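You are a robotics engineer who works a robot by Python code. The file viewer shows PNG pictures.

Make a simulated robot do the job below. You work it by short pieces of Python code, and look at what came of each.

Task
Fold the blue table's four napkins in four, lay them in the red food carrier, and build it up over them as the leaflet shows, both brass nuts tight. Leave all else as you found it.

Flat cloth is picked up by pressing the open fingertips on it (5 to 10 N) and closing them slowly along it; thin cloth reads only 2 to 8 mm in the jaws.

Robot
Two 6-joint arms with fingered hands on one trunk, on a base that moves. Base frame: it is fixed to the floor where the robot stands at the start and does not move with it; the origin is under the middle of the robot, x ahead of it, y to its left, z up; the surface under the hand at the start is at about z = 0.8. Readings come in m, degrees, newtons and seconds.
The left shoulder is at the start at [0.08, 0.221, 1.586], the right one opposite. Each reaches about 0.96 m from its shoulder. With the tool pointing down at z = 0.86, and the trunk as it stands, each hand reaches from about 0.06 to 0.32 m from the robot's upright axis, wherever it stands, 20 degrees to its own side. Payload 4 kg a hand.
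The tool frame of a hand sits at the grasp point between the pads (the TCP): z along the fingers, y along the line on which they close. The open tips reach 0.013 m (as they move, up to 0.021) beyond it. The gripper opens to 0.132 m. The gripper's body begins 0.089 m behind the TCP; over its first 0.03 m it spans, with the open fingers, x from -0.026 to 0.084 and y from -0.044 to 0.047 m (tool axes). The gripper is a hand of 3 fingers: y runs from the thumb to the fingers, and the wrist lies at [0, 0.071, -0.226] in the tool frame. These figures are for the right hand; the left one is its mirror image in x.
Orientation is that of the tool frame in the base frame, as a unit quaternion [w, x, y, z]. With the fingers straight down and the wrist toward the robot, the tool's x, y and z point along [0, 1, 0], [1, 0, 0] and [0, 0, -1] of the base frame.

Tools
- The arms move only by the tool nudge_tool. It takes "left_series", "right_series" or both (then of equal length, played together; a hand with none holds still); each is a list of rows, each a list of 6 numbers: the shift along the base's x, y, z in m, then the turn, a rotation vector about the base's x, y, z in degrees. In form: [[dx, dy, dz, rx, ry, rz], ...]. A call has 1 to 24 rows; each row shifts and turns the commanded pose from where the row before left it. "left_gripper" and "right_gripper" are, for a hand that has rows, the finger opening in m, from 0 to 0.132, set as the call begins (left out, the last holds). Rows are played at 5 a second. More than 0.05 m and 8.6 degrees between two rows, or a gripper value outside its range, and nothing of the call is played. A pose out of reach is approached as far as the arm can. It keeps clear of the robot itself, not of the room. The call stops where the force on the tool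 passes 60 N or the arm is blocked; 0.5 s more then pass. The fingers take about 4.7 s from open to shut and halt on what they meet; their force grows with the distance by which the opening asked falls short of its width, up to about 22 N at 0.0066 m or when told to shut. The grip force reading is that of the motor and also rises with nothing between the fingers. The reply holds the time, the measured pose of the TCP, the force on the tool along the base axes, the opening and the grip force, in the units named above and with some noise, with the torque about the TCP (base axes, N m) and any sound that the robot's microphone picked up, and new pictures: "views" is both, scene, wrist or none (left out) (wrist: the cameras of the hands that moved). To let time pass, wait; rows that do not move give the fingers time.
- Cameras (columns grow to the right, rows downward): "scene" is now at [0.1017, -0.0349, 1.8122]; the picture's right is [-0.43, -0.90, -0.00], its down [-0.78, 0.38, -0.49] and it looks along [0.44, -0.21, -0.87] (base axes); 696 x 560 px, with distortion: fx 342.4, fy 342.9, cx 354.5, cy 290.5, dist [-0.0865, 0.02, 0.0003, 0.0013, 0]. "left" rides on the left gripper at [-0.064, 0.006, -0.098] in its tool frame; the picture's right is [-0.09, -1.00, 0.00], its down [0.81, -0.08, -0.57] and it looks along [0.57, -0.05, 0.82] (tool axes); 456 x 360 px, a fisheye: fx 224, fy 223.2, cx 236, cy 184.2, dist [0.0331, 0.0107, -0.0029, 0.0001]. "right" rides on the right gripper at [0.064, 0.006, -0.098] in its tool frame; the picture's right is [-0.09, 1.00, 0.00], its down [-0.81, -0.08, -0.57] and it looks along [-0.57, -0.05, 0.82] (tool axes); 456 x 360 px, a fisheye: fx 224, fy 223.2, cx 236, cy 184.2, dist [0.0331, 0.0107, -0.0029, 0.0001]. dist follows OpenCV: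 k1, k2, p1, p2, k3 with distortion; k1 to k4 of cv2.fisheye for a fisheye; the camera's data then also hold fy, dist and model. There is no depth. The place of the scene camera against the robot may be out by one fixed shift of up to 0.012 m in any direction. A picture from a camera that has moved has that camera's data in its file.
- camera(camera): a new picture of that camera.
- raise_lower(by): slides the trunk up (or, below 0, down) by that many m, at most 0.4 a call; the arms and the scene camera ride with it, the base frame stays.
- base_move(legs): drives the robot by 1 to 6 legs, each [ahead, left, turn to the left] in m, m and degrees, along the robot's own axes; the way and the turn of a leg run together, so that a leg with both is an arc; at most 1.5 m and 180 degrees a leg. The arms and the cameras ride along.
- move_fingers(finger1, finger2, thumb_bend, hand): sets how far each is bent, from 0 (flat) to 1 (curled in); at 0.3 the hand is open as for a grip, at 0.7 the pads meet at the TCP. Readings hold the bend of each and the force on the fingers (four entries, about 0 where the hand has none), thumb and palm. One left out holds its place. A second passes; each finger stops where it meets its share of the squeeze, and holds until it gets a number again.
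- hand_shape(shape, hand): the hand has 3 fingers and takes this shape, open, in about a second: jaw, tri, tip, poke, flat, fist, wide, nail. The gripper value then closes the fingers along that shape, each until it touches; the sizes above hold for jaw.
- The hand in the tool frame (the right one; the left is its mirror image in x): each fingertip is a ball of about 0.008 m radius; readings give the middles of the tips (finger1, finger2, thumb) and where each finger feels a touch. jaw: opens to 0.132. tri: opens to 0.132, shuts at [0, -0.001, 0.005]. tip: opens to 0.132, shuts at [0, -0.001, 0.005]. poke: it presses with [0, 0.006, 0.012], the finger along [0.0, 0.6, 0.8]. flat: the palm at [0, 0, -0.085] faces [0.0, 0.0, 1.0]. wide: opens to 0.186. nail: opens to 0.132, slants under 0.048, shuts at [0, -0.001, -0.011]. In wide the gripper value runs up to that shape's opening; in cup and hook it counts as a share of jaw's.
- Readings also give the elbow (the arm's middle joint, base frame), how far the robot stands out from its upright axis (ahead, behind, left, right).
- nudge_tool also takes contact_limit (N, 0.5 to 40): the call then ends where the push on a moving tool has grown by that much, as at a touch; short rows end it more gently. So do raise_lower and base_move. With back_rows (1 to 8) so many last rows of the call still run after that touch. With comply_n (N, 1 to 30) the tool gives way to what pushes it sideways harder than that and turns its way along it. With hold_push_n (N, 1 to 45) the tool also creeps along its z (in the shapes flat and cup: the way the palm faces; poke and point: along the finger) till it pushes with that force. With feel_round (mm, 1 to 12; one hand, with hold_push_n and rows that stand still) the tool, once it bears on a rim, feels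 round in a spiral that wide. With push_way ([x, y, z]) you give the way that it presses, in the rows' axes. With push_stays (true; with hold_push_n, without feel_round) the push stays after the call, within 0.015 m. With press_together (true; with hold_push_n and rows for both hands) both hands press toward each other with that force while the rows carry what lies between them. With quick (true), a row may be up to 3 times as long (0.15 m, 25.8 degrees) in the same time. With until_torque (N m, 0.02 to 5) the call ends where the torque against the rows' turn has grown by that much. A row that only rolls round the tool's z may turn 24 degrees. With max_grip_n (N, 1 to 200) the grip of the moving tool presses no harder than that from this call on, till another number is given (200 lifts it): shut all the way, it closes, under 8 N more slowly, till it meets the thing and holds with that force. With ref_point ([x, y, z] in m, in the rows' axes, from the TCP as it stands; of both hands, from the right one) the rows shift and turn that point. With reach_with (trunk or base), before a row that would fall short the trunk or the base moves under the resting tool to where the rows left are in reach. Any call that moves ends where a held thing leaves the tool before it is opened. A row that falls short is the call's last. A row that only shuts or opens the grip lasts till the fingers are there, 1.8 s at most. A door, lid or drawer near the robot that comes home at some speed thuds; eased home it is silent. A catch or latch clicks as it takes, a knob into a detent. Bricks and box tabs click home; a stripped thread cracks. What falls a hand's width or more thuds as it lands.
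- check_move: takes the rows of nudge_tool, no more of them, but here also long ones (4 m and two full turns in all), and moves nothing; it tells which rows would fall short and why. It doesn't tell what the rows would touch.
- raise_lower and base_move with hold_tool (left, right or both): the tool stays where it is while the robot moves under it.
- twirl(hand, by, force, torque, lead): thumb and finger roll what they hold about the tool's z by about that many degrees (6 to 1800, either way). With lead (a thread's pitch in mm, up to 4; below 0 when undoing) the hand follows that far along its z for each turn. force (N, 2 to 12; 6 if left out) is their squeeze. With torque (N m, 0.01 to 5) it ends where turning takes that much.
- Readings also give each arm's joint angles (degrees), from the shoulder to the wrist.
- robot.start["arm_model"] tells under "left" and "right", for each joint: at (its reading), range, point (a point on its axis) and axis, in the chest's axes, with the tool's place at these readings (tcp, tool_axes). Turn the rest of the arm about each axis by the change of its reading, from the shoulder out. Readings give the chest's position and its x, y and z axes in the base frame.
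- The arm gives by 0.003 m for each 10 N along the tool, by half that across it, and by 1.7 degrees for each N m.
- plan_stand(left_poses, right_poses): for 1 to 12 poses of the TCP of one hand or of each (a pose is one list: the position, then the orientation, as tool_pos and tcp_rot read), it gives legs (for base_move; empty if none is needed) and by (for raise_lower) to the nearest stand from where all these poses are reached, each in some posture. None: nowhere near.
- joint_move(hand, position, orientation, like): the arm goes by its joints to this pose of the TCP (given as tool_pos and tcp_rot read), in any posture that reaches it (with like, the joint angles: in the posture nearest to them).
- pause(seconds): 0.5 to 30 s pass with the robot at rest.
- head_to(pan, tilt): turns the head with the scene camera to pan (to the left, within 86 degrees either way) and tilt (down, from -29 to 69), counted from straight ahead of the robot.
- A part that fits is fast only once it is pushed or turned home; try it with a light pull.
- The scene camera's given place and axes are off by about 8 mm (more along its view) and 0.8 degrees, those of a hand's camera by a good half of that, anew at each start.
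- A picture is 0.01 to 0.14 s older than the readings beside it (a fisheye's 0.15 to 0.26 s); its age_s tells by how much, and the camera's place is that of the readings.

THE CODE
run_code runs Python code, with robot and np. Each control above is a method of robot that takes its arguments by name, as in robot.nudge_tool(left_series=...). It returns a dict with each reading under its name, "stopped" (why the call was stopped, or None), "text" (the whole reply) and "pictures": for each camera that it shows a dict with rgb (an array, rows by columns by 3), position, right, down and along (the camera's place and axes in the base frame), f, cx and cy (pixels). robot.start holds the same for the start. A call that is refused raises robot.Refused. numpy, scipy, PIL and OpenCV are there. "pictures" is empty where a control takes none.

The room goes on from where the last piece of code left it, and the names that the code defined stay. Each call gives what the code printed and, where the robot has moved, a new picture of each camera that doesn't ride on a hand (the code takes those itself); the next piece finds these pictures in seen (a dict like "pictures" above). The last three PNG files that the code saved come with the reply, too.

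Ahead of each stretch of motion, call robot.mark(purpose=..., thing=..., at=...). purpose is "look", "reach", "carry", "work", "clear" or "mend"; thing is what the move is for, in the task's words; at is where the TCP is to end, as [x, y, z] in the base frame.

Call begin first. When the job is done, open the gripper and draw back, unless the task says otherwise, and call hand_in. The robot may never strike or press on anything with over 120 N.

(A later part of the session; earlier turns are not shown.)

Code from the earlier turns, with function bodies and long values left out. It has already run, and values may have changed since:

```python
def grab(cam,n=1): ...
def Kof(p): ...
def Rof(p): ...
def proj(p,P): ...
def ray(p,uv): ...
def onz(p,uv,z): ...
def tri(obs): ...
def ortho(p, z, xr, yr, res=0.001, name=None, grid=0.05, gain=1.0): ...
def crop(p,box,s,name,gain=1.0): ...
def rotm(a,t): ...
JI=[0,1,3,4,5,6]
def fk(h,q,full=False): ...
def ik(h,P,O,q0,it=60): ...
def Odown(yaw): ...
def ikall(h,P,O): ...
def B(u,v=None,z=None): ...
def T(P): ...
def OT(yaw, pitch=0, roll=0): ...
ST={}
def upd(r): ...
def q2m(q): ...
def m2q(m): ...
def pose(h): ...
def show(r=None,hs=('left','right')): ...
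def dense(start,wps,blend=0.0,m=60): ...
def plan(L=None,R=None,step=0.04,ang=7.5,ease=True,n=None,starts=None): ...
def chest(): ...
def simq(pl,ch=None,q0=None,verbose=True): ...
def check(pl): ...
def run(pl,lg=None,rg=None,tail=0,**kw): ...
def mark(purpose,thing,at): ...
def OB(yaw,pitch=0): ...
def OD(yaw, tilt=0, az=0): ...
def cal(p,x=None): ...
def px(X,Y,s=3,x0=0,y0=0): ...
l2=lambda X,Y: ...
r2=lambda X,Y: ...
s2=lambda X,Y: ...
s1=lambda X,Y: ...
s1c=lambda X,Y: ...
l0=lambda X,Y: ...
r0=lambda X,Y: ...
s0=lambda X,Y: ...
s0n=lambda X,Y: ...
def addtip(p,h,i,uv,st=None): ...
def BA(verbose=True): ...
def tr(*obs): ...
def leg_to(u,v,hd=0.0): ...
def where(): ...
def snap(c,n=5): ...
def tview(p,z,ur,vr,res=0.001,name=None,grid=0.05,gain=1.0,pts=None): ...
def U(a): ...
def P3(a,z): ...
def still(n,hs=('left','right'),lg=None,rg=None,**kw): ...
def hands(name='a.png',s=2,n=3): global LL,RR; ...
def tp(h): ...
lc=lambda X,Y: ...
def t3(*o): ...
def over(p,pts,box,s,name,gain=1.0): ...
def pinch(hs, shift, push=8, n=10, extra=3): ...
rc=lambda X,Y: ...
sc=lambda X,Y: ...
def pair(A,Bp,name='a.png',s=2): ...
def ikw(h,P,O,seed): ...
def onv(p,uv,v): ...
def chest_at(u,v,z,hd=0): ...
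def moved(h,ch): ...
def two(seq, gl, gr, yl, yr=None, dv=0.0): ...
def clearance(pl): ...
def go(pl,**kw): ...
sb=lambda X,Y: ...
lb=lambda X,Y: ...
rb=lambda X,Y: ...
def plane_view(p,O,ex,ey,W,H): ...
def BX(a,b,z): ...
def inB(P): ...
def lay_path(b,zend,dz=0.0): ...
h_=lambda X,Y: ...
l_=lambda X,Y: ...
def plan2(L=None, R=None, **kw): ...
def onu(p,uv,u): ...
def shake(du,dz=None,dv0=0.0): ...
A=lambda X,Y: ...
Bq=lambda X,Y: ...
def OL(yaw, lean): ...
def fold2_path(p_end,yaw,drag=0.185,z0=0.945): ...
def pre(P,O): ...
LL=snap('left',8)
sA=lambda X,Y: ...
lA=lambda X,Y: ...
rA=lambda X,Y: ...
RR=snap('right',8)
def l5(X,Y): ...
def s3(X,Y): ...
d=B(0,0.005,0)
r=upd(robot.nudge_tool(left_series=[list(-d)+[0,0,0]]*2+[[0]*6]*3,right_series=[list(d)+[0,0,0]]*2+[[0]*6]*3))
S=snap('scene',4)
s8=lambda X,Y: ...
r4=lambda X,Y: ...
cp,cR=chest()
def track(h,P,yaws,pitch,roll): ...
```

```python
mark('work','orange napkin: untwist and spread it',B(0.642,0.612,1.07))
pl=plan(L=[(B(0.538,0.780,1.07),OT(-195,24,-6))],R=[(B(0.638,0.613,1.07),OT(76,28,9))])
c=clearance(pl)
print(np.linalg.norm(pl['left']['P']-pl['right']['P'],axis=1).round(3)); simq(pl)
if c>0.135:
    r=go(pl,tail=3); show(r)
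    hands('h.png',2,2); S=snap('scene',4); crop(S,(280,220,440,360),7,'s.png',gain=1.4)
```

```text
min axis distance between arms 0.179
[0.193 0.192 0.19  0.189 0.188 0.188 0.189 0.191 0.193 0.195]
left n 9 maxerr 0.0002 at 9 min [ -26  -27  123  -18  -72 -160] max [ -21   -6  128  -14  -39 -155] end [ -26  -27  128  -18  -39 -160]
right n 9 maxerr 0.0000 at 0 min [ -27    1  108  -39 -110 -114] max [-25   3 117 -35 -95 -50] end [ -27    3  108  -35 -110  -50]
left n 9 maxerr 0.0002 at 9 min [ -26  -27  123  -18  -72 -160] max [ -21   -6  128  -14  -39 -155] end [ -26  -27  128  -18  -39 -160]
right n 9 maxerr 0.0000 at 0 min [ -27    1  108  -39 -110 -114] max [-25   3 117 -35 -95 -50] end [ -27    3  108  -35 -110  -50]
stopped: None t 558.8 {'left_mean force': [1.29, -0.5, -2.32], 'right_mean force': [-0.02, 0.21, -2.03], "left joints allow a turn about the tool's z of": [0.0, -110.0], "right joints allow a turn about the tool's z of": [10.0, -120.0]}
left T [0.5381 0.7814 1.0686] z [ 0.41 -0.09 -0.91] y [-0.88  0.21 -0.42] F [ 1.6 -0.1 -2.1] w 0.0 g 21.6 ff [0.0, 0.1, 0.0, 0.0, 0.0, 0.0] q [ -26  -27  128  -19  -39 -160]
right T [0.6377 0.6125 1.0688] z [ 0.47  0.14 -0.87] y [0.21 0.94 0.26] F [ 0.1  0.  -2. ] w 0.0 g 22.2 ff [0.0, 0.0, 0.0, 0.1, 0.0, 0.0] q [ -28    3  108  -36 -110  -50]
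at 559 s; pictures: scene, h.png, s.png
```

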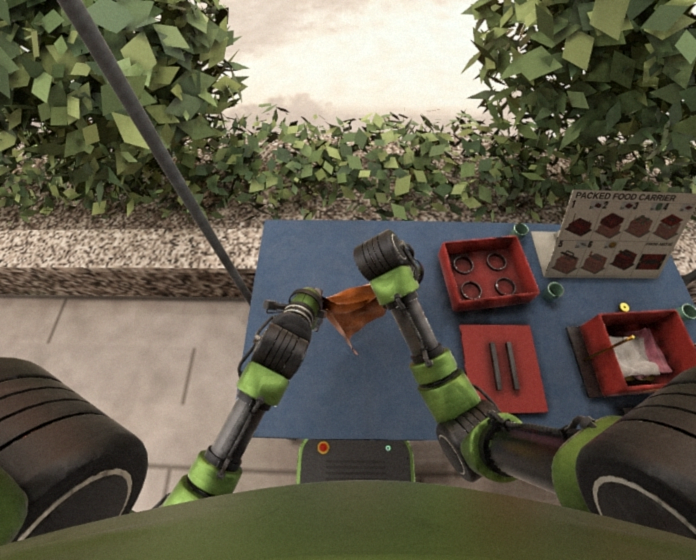

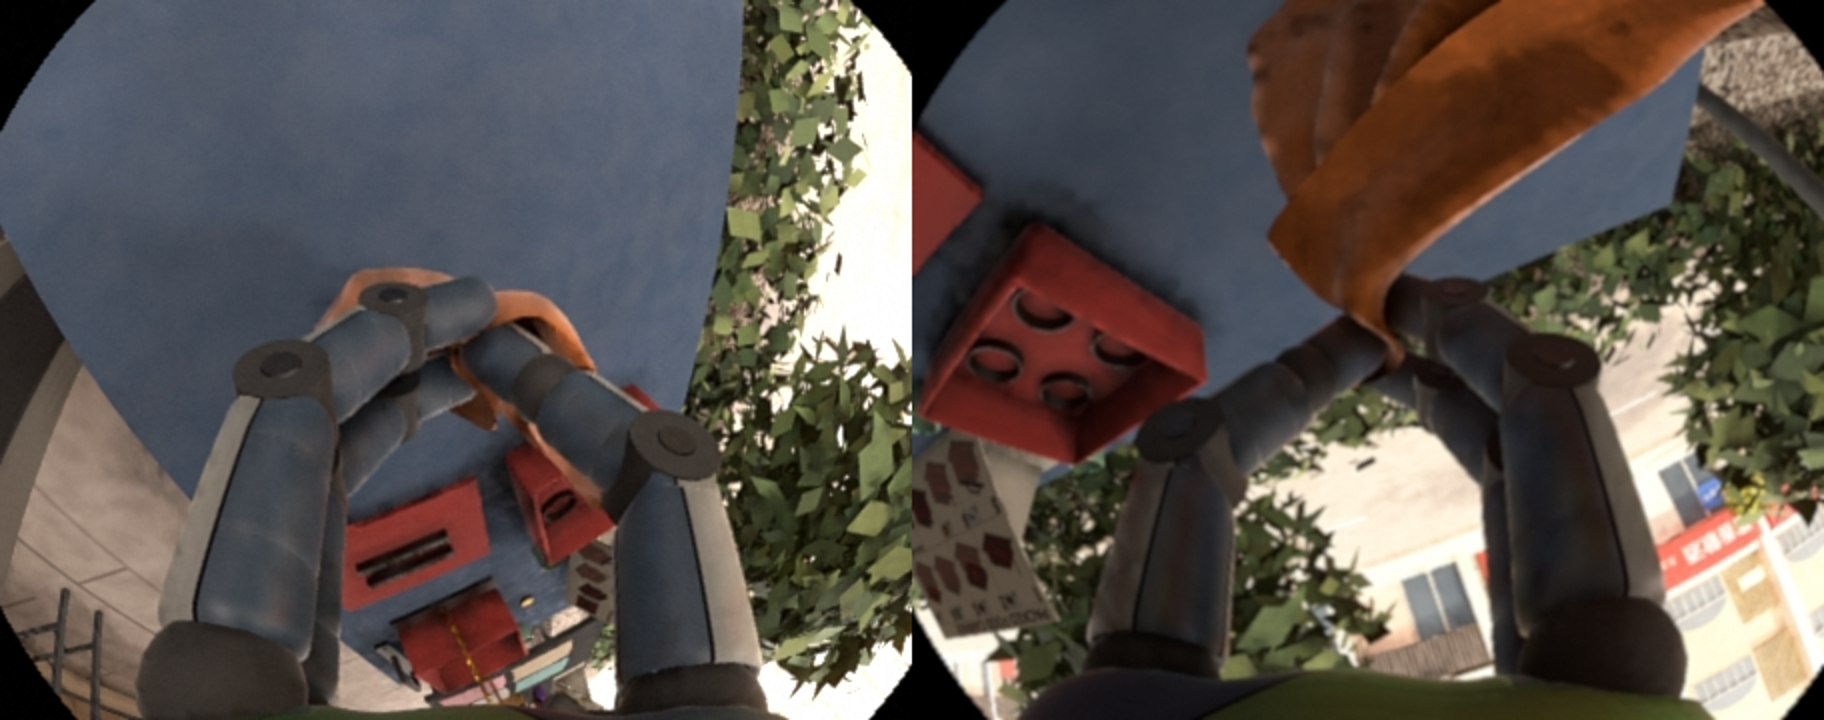

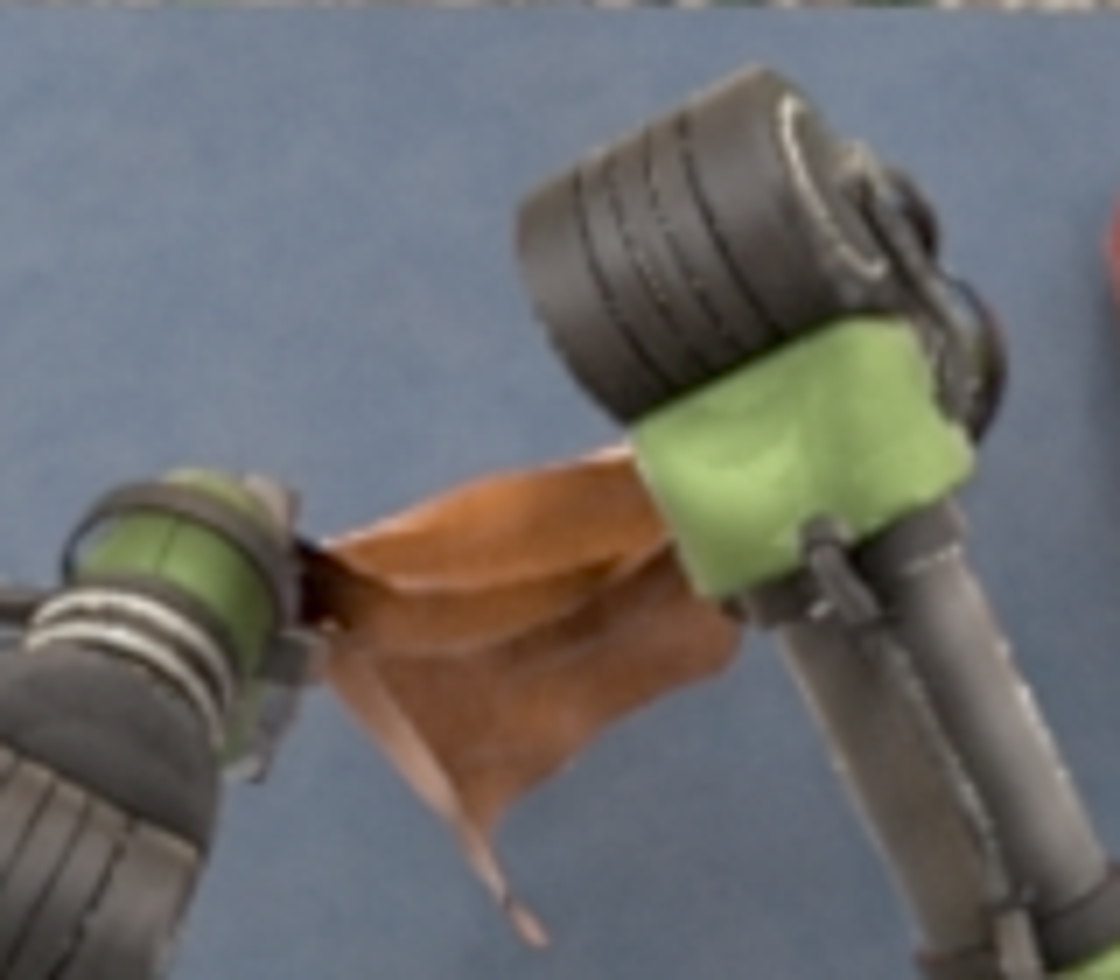

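```python
pl=plan(R=[(B(0.638+0.02,0.613-0.052,1.07),OT(70,28,9))],n=8,ease=False)
r=go(pl,contact_limit=3.5); show(r)
print(np.linalg.norm(tp('left')-tp('right')))
r=still(2); show(r)
hands('h.png',2,2); S=snap('scene',4); crop(S,(280,220,440,380),6,'s.png',gain=1.4)
```

```text
right n 8 maxerr 0.0001 at 8 min [ -27    3  108  -36 -110  -52] max [ -19    4  108  -32 -109  -51] end [ -19    4  108  -32 -109  -52]
stopped: stopped in row 6 (right hand): the force on the tool changed by as much as was asked; the commanded pose now lies on the row's line, as far along as the tool got t 561.4 {"right joints allow a turn about the tool's z of": [10.0, -120.0], 'stopped in row 6 (right hand)': "the force on the tool changed by as much as was asked; the commanded pose now lies on the row's line, as far along as the tool got"}
left T [0.5385 0.7802 1.0685] z [ 0.41 -0.09 -0.91] y [-0.88  0.21 -0.42] F [ 2.2 -2.2 -2.2] w 0.0 g 21.7 ff [0.1, 0.1, 0.1, 0.0, 0.1, 0.1] q [ -27  -27  128  -20  -39 -159]
right T [0.6479 0.5876 1.0693] z [ 0.47  0.14 -0.87] y [0.26 0.92 0.29] F [-0.9  2.2 -1.3] w 0.0 g 21.9 ff [0.0, 0.1, 0.0, 0.0, 0.0, 0.0] q [ -23    3  109  -34 -109  -51]
0.22153035909328544
stopped: None t 562.0 {'left_mean force': [1.55, -2.67, -2.39], 'right_mean force': [-0.44, 2.17, -1.42], "left joints allow a turn about the tool's z of": [0.0, -110.0], "right joints allow a turn about the tool's z of": [10.0, -120.0]}
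left T [0.5385 0.7801 1.0685] z [ 0.41 -0.09 -0.91] y [-0.88  0.21 -0.42] F [ 2.4 -2.4 -2.6] w 0.0 g 22.3 ff [0.1, 0.0, 0.0, 0.0, 0.0, 0.1] q [ -27  -27  128  -20  -39 -159]
right T [0.6484 0.587  1.0689] z [ 0.47  0.14 -0.87] y [0.27 0.92 0.29] F [-0.9  2.2 -1.9] w 0.0 g 22.0 ff [0.1, 0.0, 0.0, 0.0, 0.0, 0.0] q [ -23    3  108  -34 -110  -50]
at 562 s; pictures: scene, h.png, s.png
```

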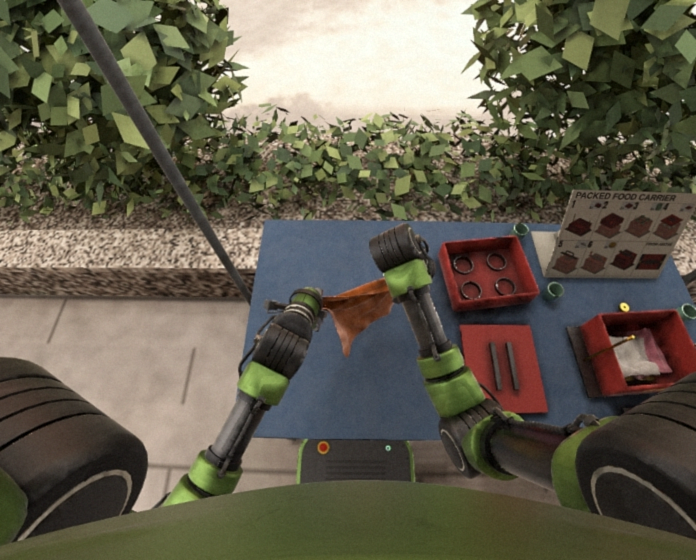

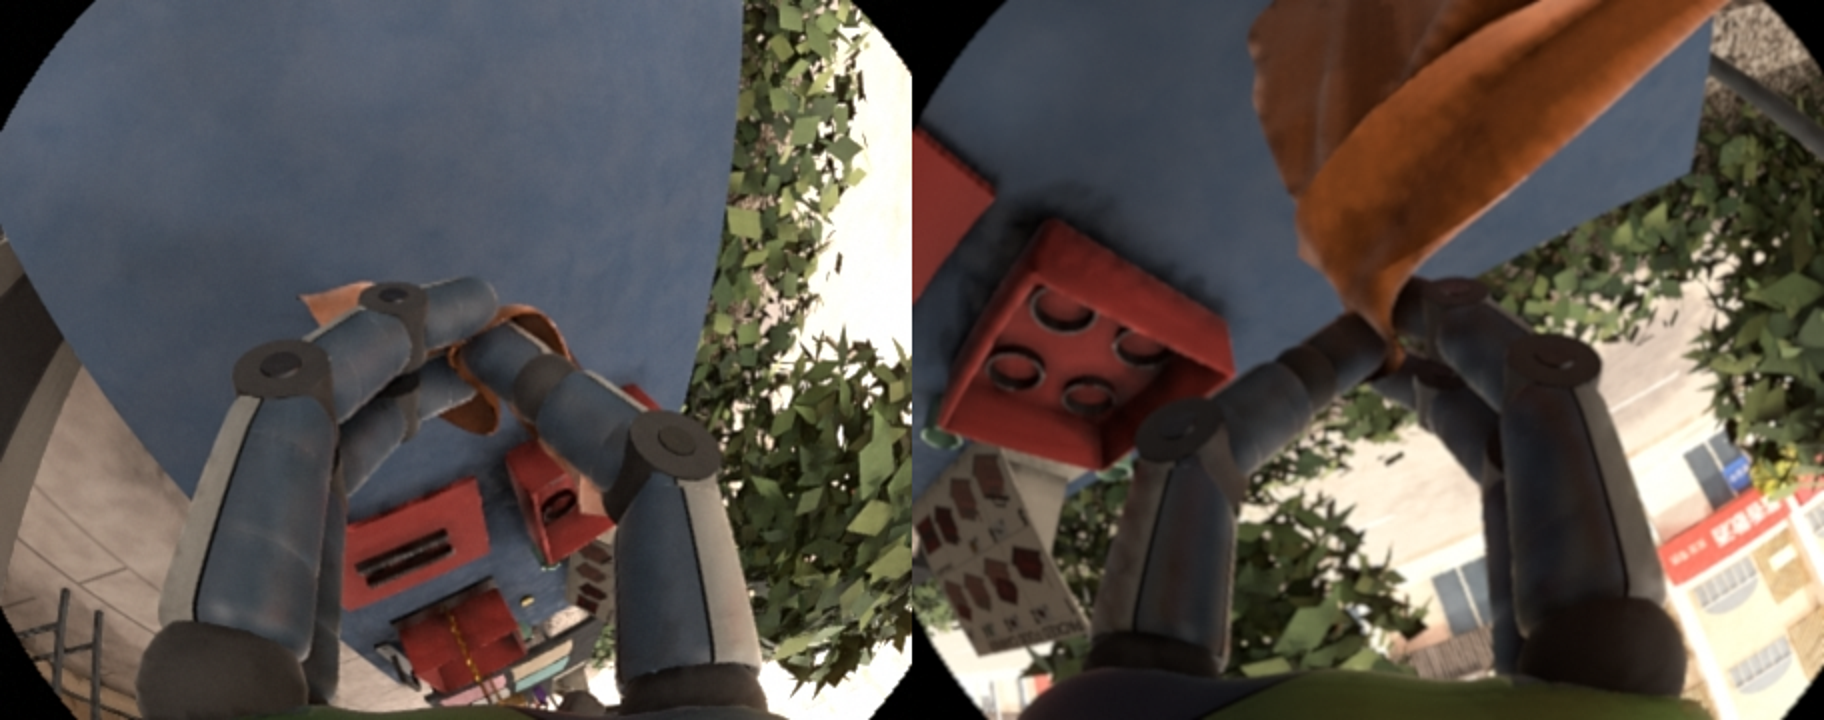

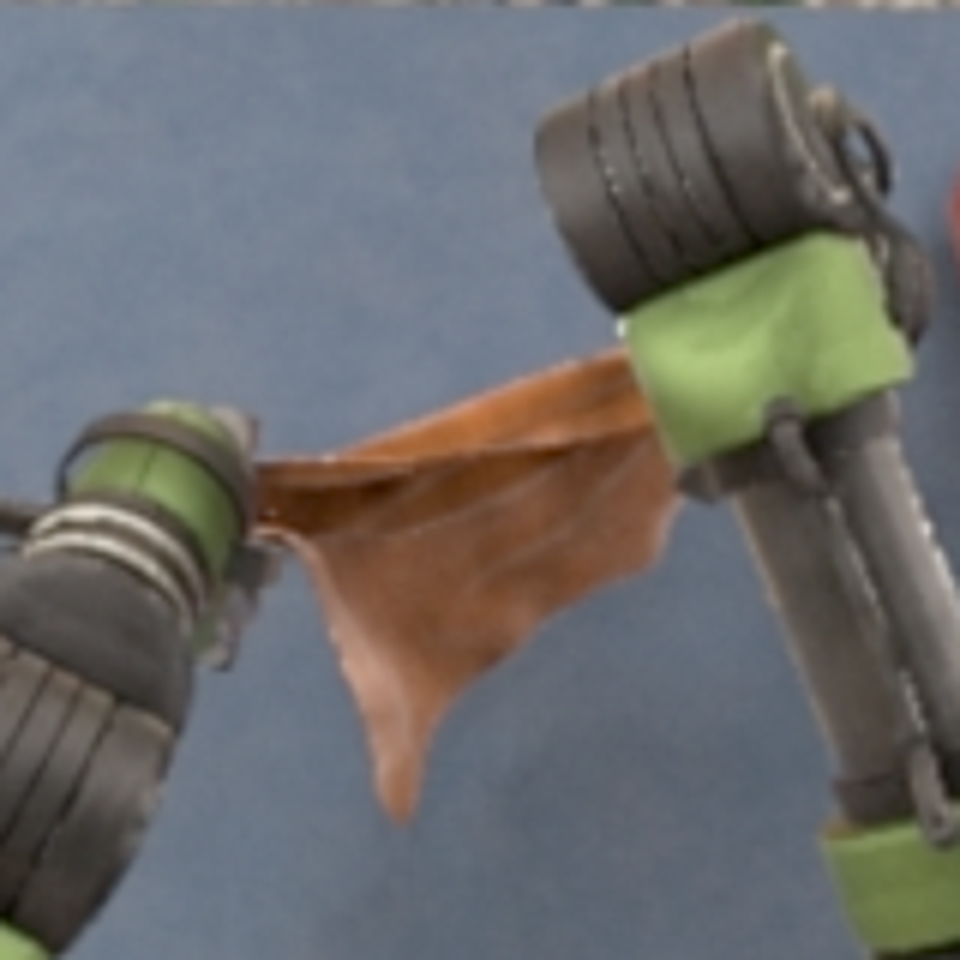

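```python
hands('h.png',2,3); S=snap('scene',4); crop(S,(300,250,420,370),8,'s.png',gain=1.5)
s6=lambda X,Y: px(X,Y,6,280,220)
print(t3((S,s6(400,825)),(LL,px(300,295,2))))
print(t3((S,s6(655,565)),(RR,px(1250-912,42,2))))
crop(LL,(130,120,330,280),6,'l2.png',gain=1.6); crop(RR,(140,0,420,200),4,'r2.png',gain=1.6)
for z in (0.84,0.87,0.90,0.95): print(z,T(onz(LL,px(485,432,2),z)).round(3))
```

```text
(array([0.4881, 0.7151, 0.8594]), [0.0006, 0.0006])
(array([0.6293, 0.5908, 0.8383]), [0.0005, 0.0005])
0.84 [[0.616 0.479 0.84 ]]
0.87 [[0.605 0.515 0.87 ]]
0.9 [[0.595 0.551 0.9  ]]
0.95 [[0.577 0.61  0.95 ]]
at 562 s; pictures: s.png, l2.png, r2.png
```

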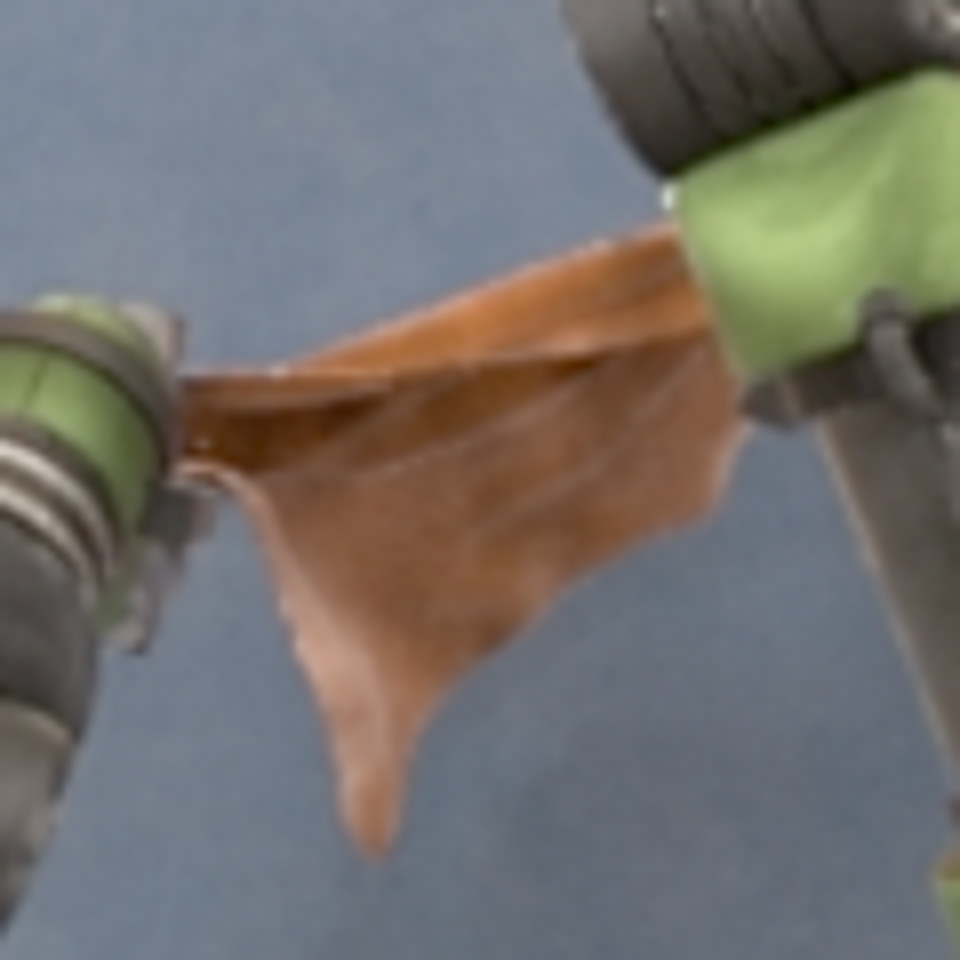

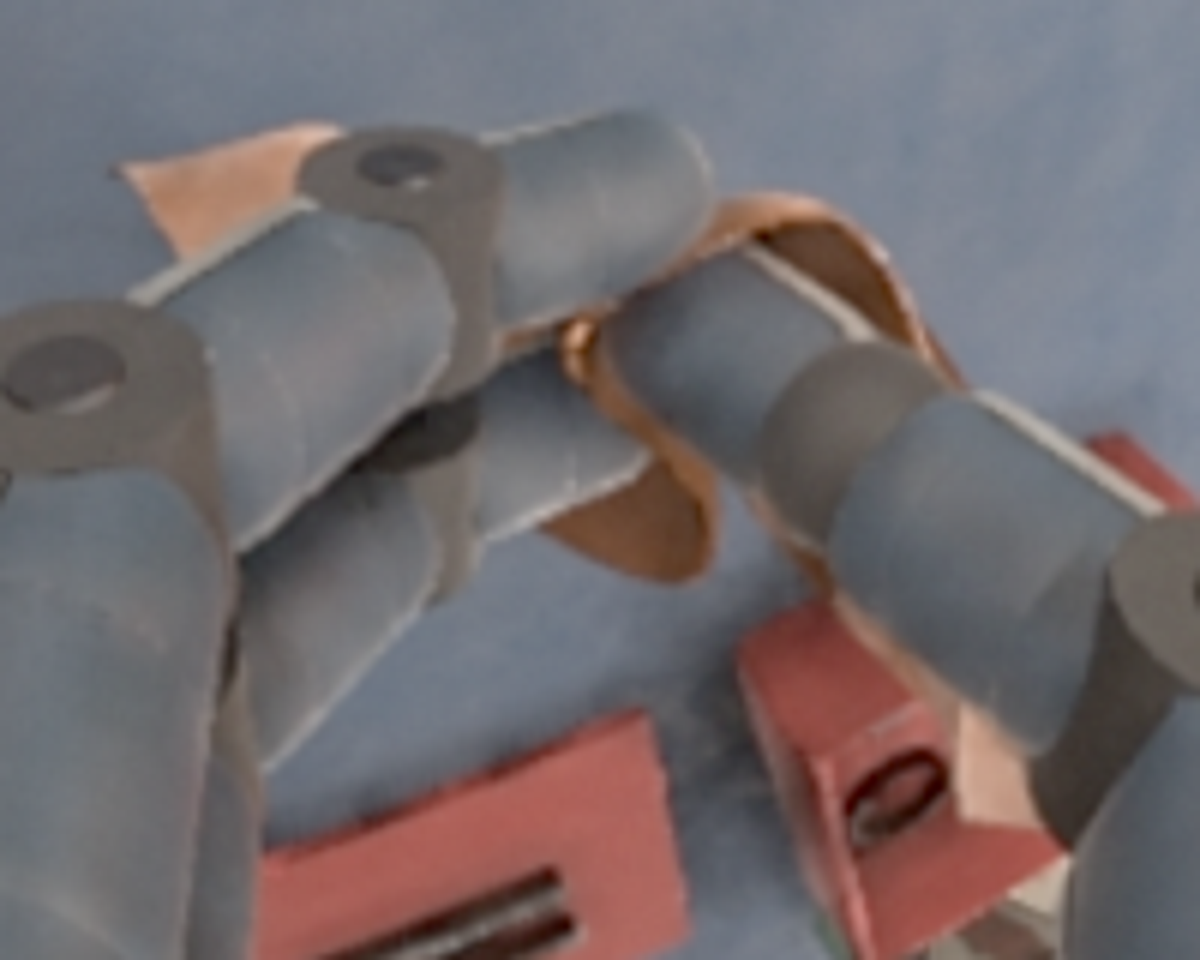

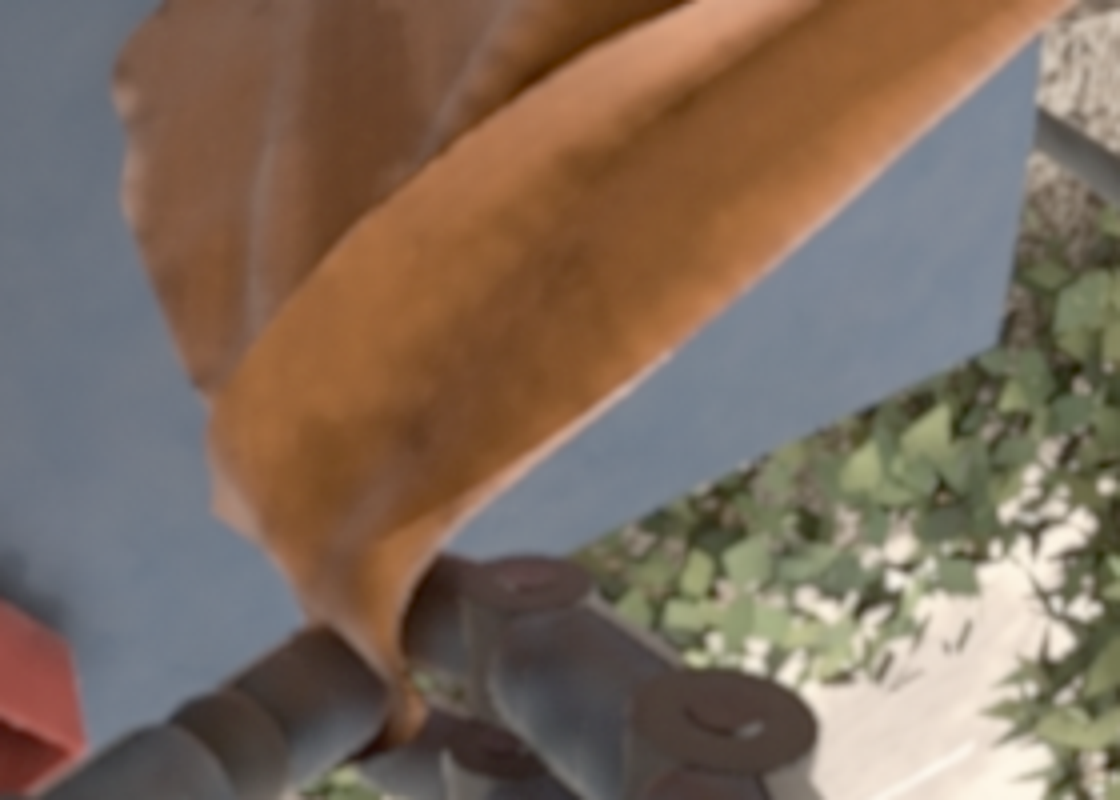

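```python
c0=np.array([0.5935,0.6835]); e=np.array([-0.495,0.869]); dd=np.array([-0.869,-0.495])
seq=[(-0.035,0.025,1.035,0.2225,-196,24,68,28),(0.0,0.04,0.995,0.224,-201,24,58,27),(0.07,0.05,0.93,0.227,-210,22,46,24),(0.14,0.055,0.872,0.229,-218,18,38,20),(0.195,0.055,0.832,0.23,-222,15,34,16)]
Lw=[];Rw=[]
for s,l,z,sp,yl,pl_,yr,pr in seq:
    c=c0+dd*s+e*l
    Lw.append((B(*(c+e*sp/2),z),OT(yl,pl_,-4))); Rw.append((B(*(c-e*sp/2),z),OT(yr,pr,8)))
pl=plan(L=Lw,R=Rw,step=0.028)
c=clearance(pl); simq(pl); print(T(Lw[-1][0]),T(Rw[-1][0]))
r=check(pl)
```

```text
min axis distance between arms 0.213
left n 15 maxerr 0.0530 at 5 min [ -74  -36   94  -67  -39 -172] max [ -16  -27  128   -3  -15 -100] end [ -74  -32   94  -67  -33 -100]
right n 15 maxerr 0.0000 at 0 min [ -27  -15   90  -34 -109  -51] max [-17   7 108  -8 -96 -13] end [-17 -15  90  -8 -96 -14]
[0.339895 0.734705 0.832   ] [0.453745 0.534835 0.832   ]
left hand would fall short: row 3 (row 3: joint 6 at its end (1 is at the shoulder); short by 0.017 m and 1.0 degrees; another posture of the arm reaches the last pose; with reach_with the robot looks for a place from which the rows are in reach)
left fingertips at the last pose, as now bent (base frame): [[0.497, 0.656, 0.828], [0.477, 0.642, 0.825], [0.491, 0.643, 0.83]]
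right fingertips at the last pose, as now bent (base frame): [[0.561, 0.44, 0.827], [0.567, 0.417, 0.827], [0.555, 0.426, 0.828]]
at 562 s; pictures: scene
```

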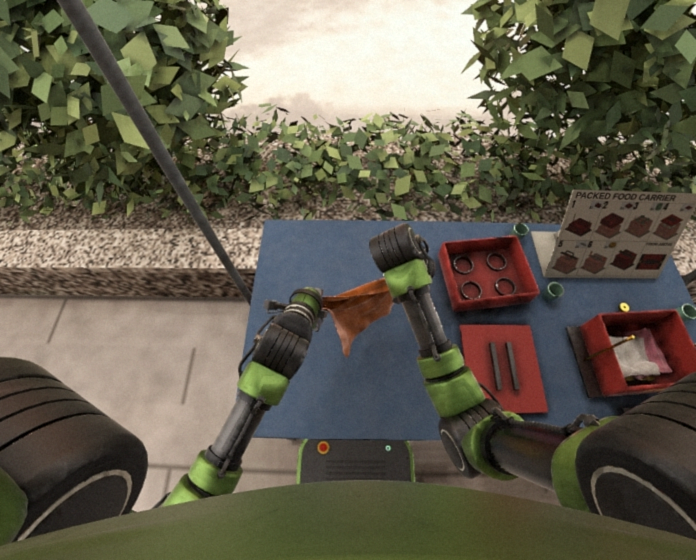

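```python
seq=[(-0.04,0.0,1.035,0.2225,-195,26,68,28),(-0.005,0.008,0.995,0.224,-197,26,58,27),(0.06,0.018,0.93,0.226,-206,24,46,24),(0.13,0.025,0.872,0.228,-215,19,38,20),(0.185,0.025,0.832,0.229,-220,15,34,16)]
Lw=[];Rw=[]
for s,l,z,sp,yl,pl_,yr,pr in seq:
    c=c0+dd*s+e*l
    Lw.append((B(*(c+e*sp/2),z),OT(yl,pl_,-4))); Rw.append((B(*(c-e*sp/2),z),OT(yr,pr,8)))
pl=plan(L=Lw,R=Rw,step=0.028)
mark('work','orange napkin: lay it out on the table',Rw[-1][0])
r=go(pl,tail=2); show(r)
hands('h.png',2,2); S=snap('scene',4); tview(S,0.803,(0.28,0.85),(0.40,1.0),0.0006,'s.png',gain=1.3)
```

```text
left n 14 maxerr 0.0001 at 7 min [ -68  -32   92  -64  -39 -166] max [ -21  -24  128  -15  -20 -106] end [ -68  -28   92  -64  -30 -106]
right n 14 maxerr 0.0000 at 0 min [ -23  -13   88  -34 -109  -51] max [-11   8 108 -10 -95 -18] end [-11 -13  88 -10 -95 -20]
stopped: None t 565.7 {'left_mean force': [1.43, -2.73, -1.59], 'right_mean force': [-0.09, 2.49, -0.65], "left joints allow a turn about the tool's z of": [10.0, -320.0], "right joints allow a turn about the tool's z of": [200.0, -140.0]}
left T [0.3637 0.7134 0.8324] z [ 0.26 -0.07 -0.96] y [-0.74  0.62 -0.24] F [ 2.3 -2.2 -1.5] w 0.0 g 21.9 ff [0.1, 0.0, 0.1, 0.0, 0.0, 0.1] q [ -69  -28   92  -65  -31 -105]
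right T [0.4761 0.5143 0.8322] z [ 0.28  0.14 -0.95] y [0.8  0.52 0.31] F [-0.5  3.  -0.4] w 0.0 g 22.0 ff [0.0, 0.0, 0.0, 0.0, 0.0, 0.1] q [-11 -13  88 -10 -95 -20]
at 566 s; pictures: scene, h.png, s.png
```

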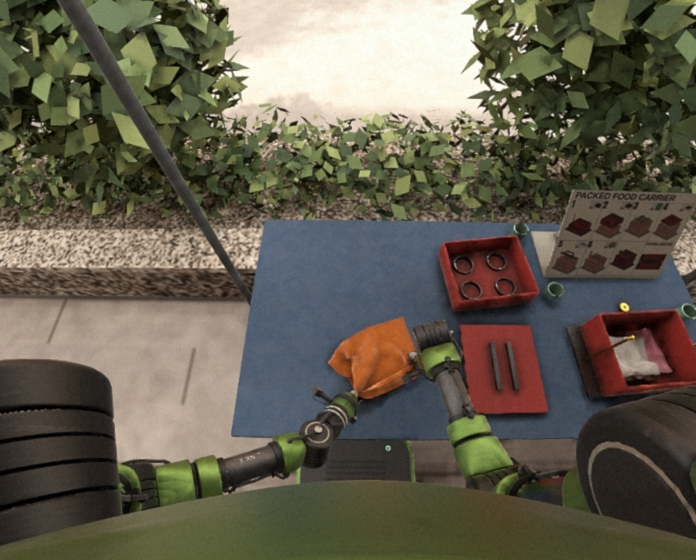

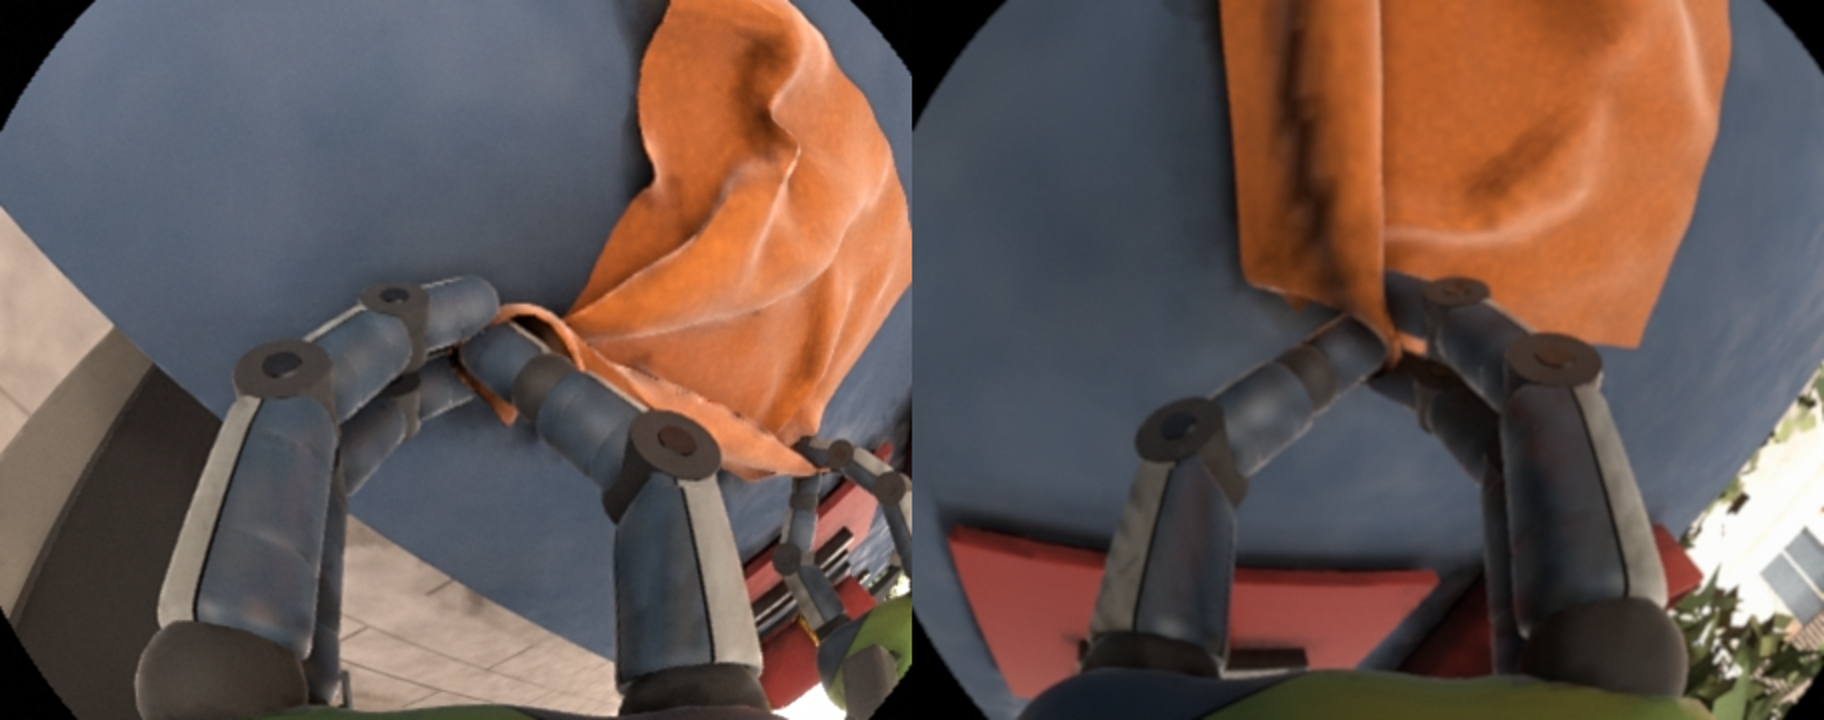

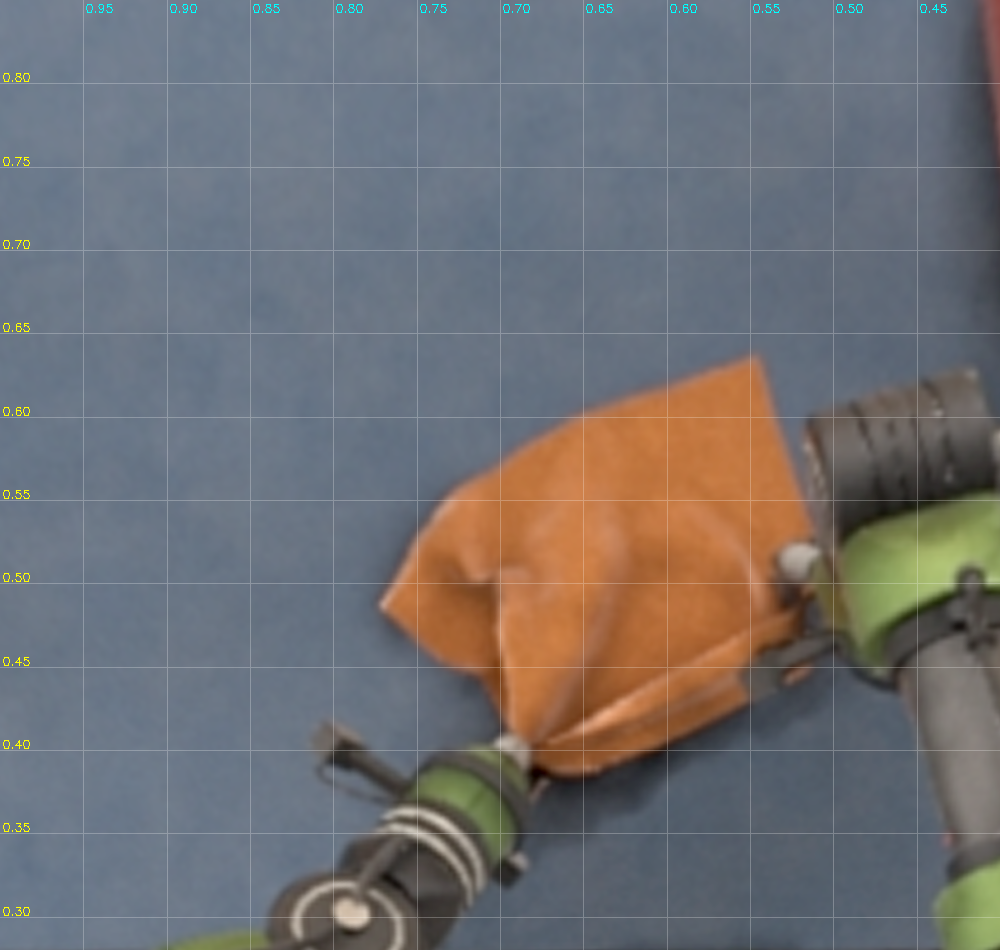

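```python
crop(S,(315,305,425,410),9,'s.png',gain=1.2); crop(LL,(270,0,456,260),4,'l2.png',gain=1.1)
tview(LL,0.805,(0.35,0.65),(0.55,0.85),0.0004,'l3.png',gain=1.1)
```

```text
at 566 s; pictures: s.png, l2.png, l3.png
```

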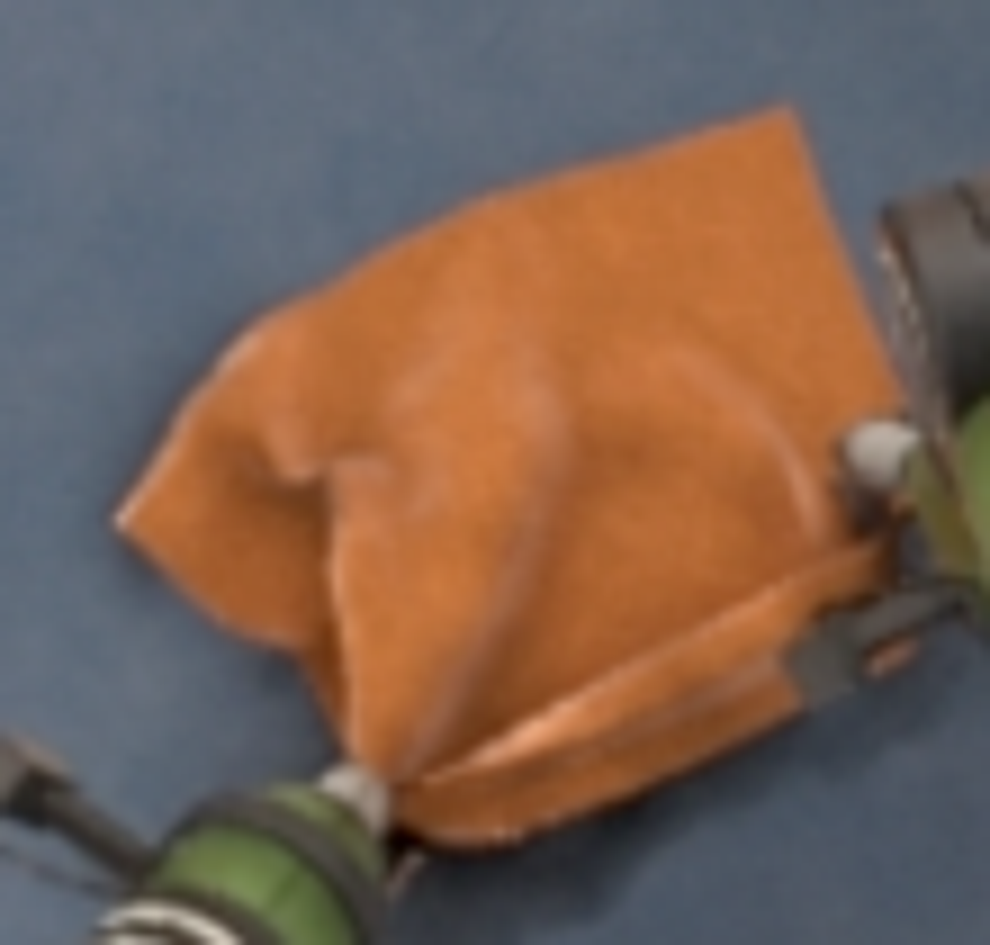

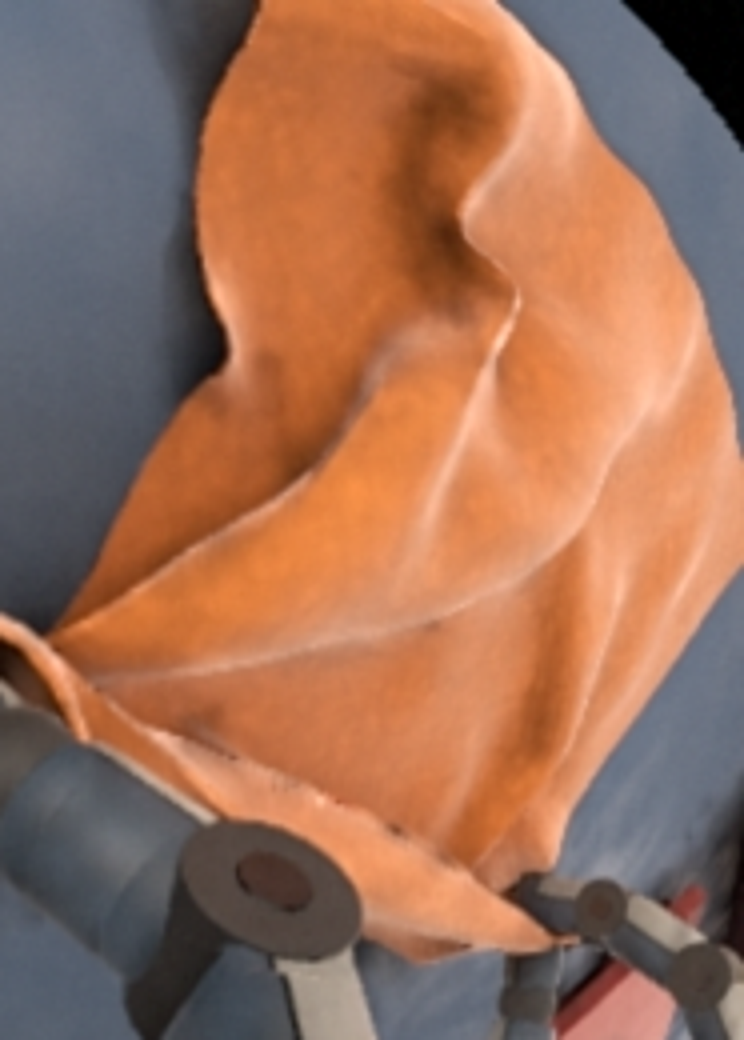

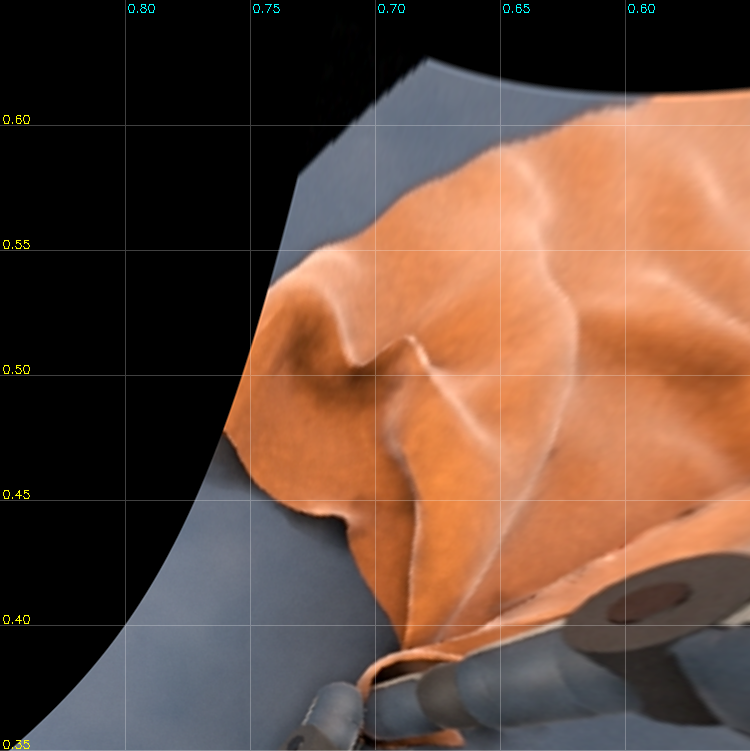

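```python
dv=B(-0.046,-0.018,0.0)
pl=plan(L=[(pose('left')[0]+dv,OT(-220,15,-4))],R=[(pose('right')[0]+dv,OT(34,16,8))],step=0.02)
r=go(pl,tail=2); show(r)
hands('h.png',2,2); S=snap('scene',4); tview(S,0.803,(0.28,0.70),(0.42,0.86),0.0005,'s.png',gain=1.3)
```

```text
left n 4 maxerr 0.0002 at 4 min [ -87  -28   91  -65  -46 -106] max [-68 -27  92 -64 -31 -95] end [-87 -27  91 -64 -46 -95]
right n 4 maxerr 0.0001 at 4 min [-11 -20  88 -10 -95 -21] max [ -9 -13  93  -9 -94 -20] end [ -9 -20  93 -10 -94 -21]
stopped: None t 567.0 {'left_mean force': [1.66, -2.74, -1.35], 'right_mean force': [-0.3, 2.96, -1.02], "left joints allow a turn about the tool's z of": [20.0, -310.0], "right joints allow a turn about the tool's z of": [130.0, -130.0]}
left T [0.3175 0.6959 0.8328] z [ 0.26 -0.07 -0.96] y [-0.74  0.62 -0.25] F [ 2.7 -2.5 -1.5] w 0.0 g 22.2 ff [0.0, 0.1, 0.1, 0.1, 0.0, 0.1] q [-88 -28  92 -65 -46 -94]
right T [0.4302 0.4962 0.8324] z [ 0.28  0.14 -0.95] y [0.8  0.52 0.31] F [-0.9  3.3 -1.4] w 0.0 g 22.1 ff [0.0, 0.0, 0.0, 0.1, 0.0, 0.0] q [ -9 -20  94 -10 -94 -22]
at 567 s; pictures: scene, h.png, s.png
```

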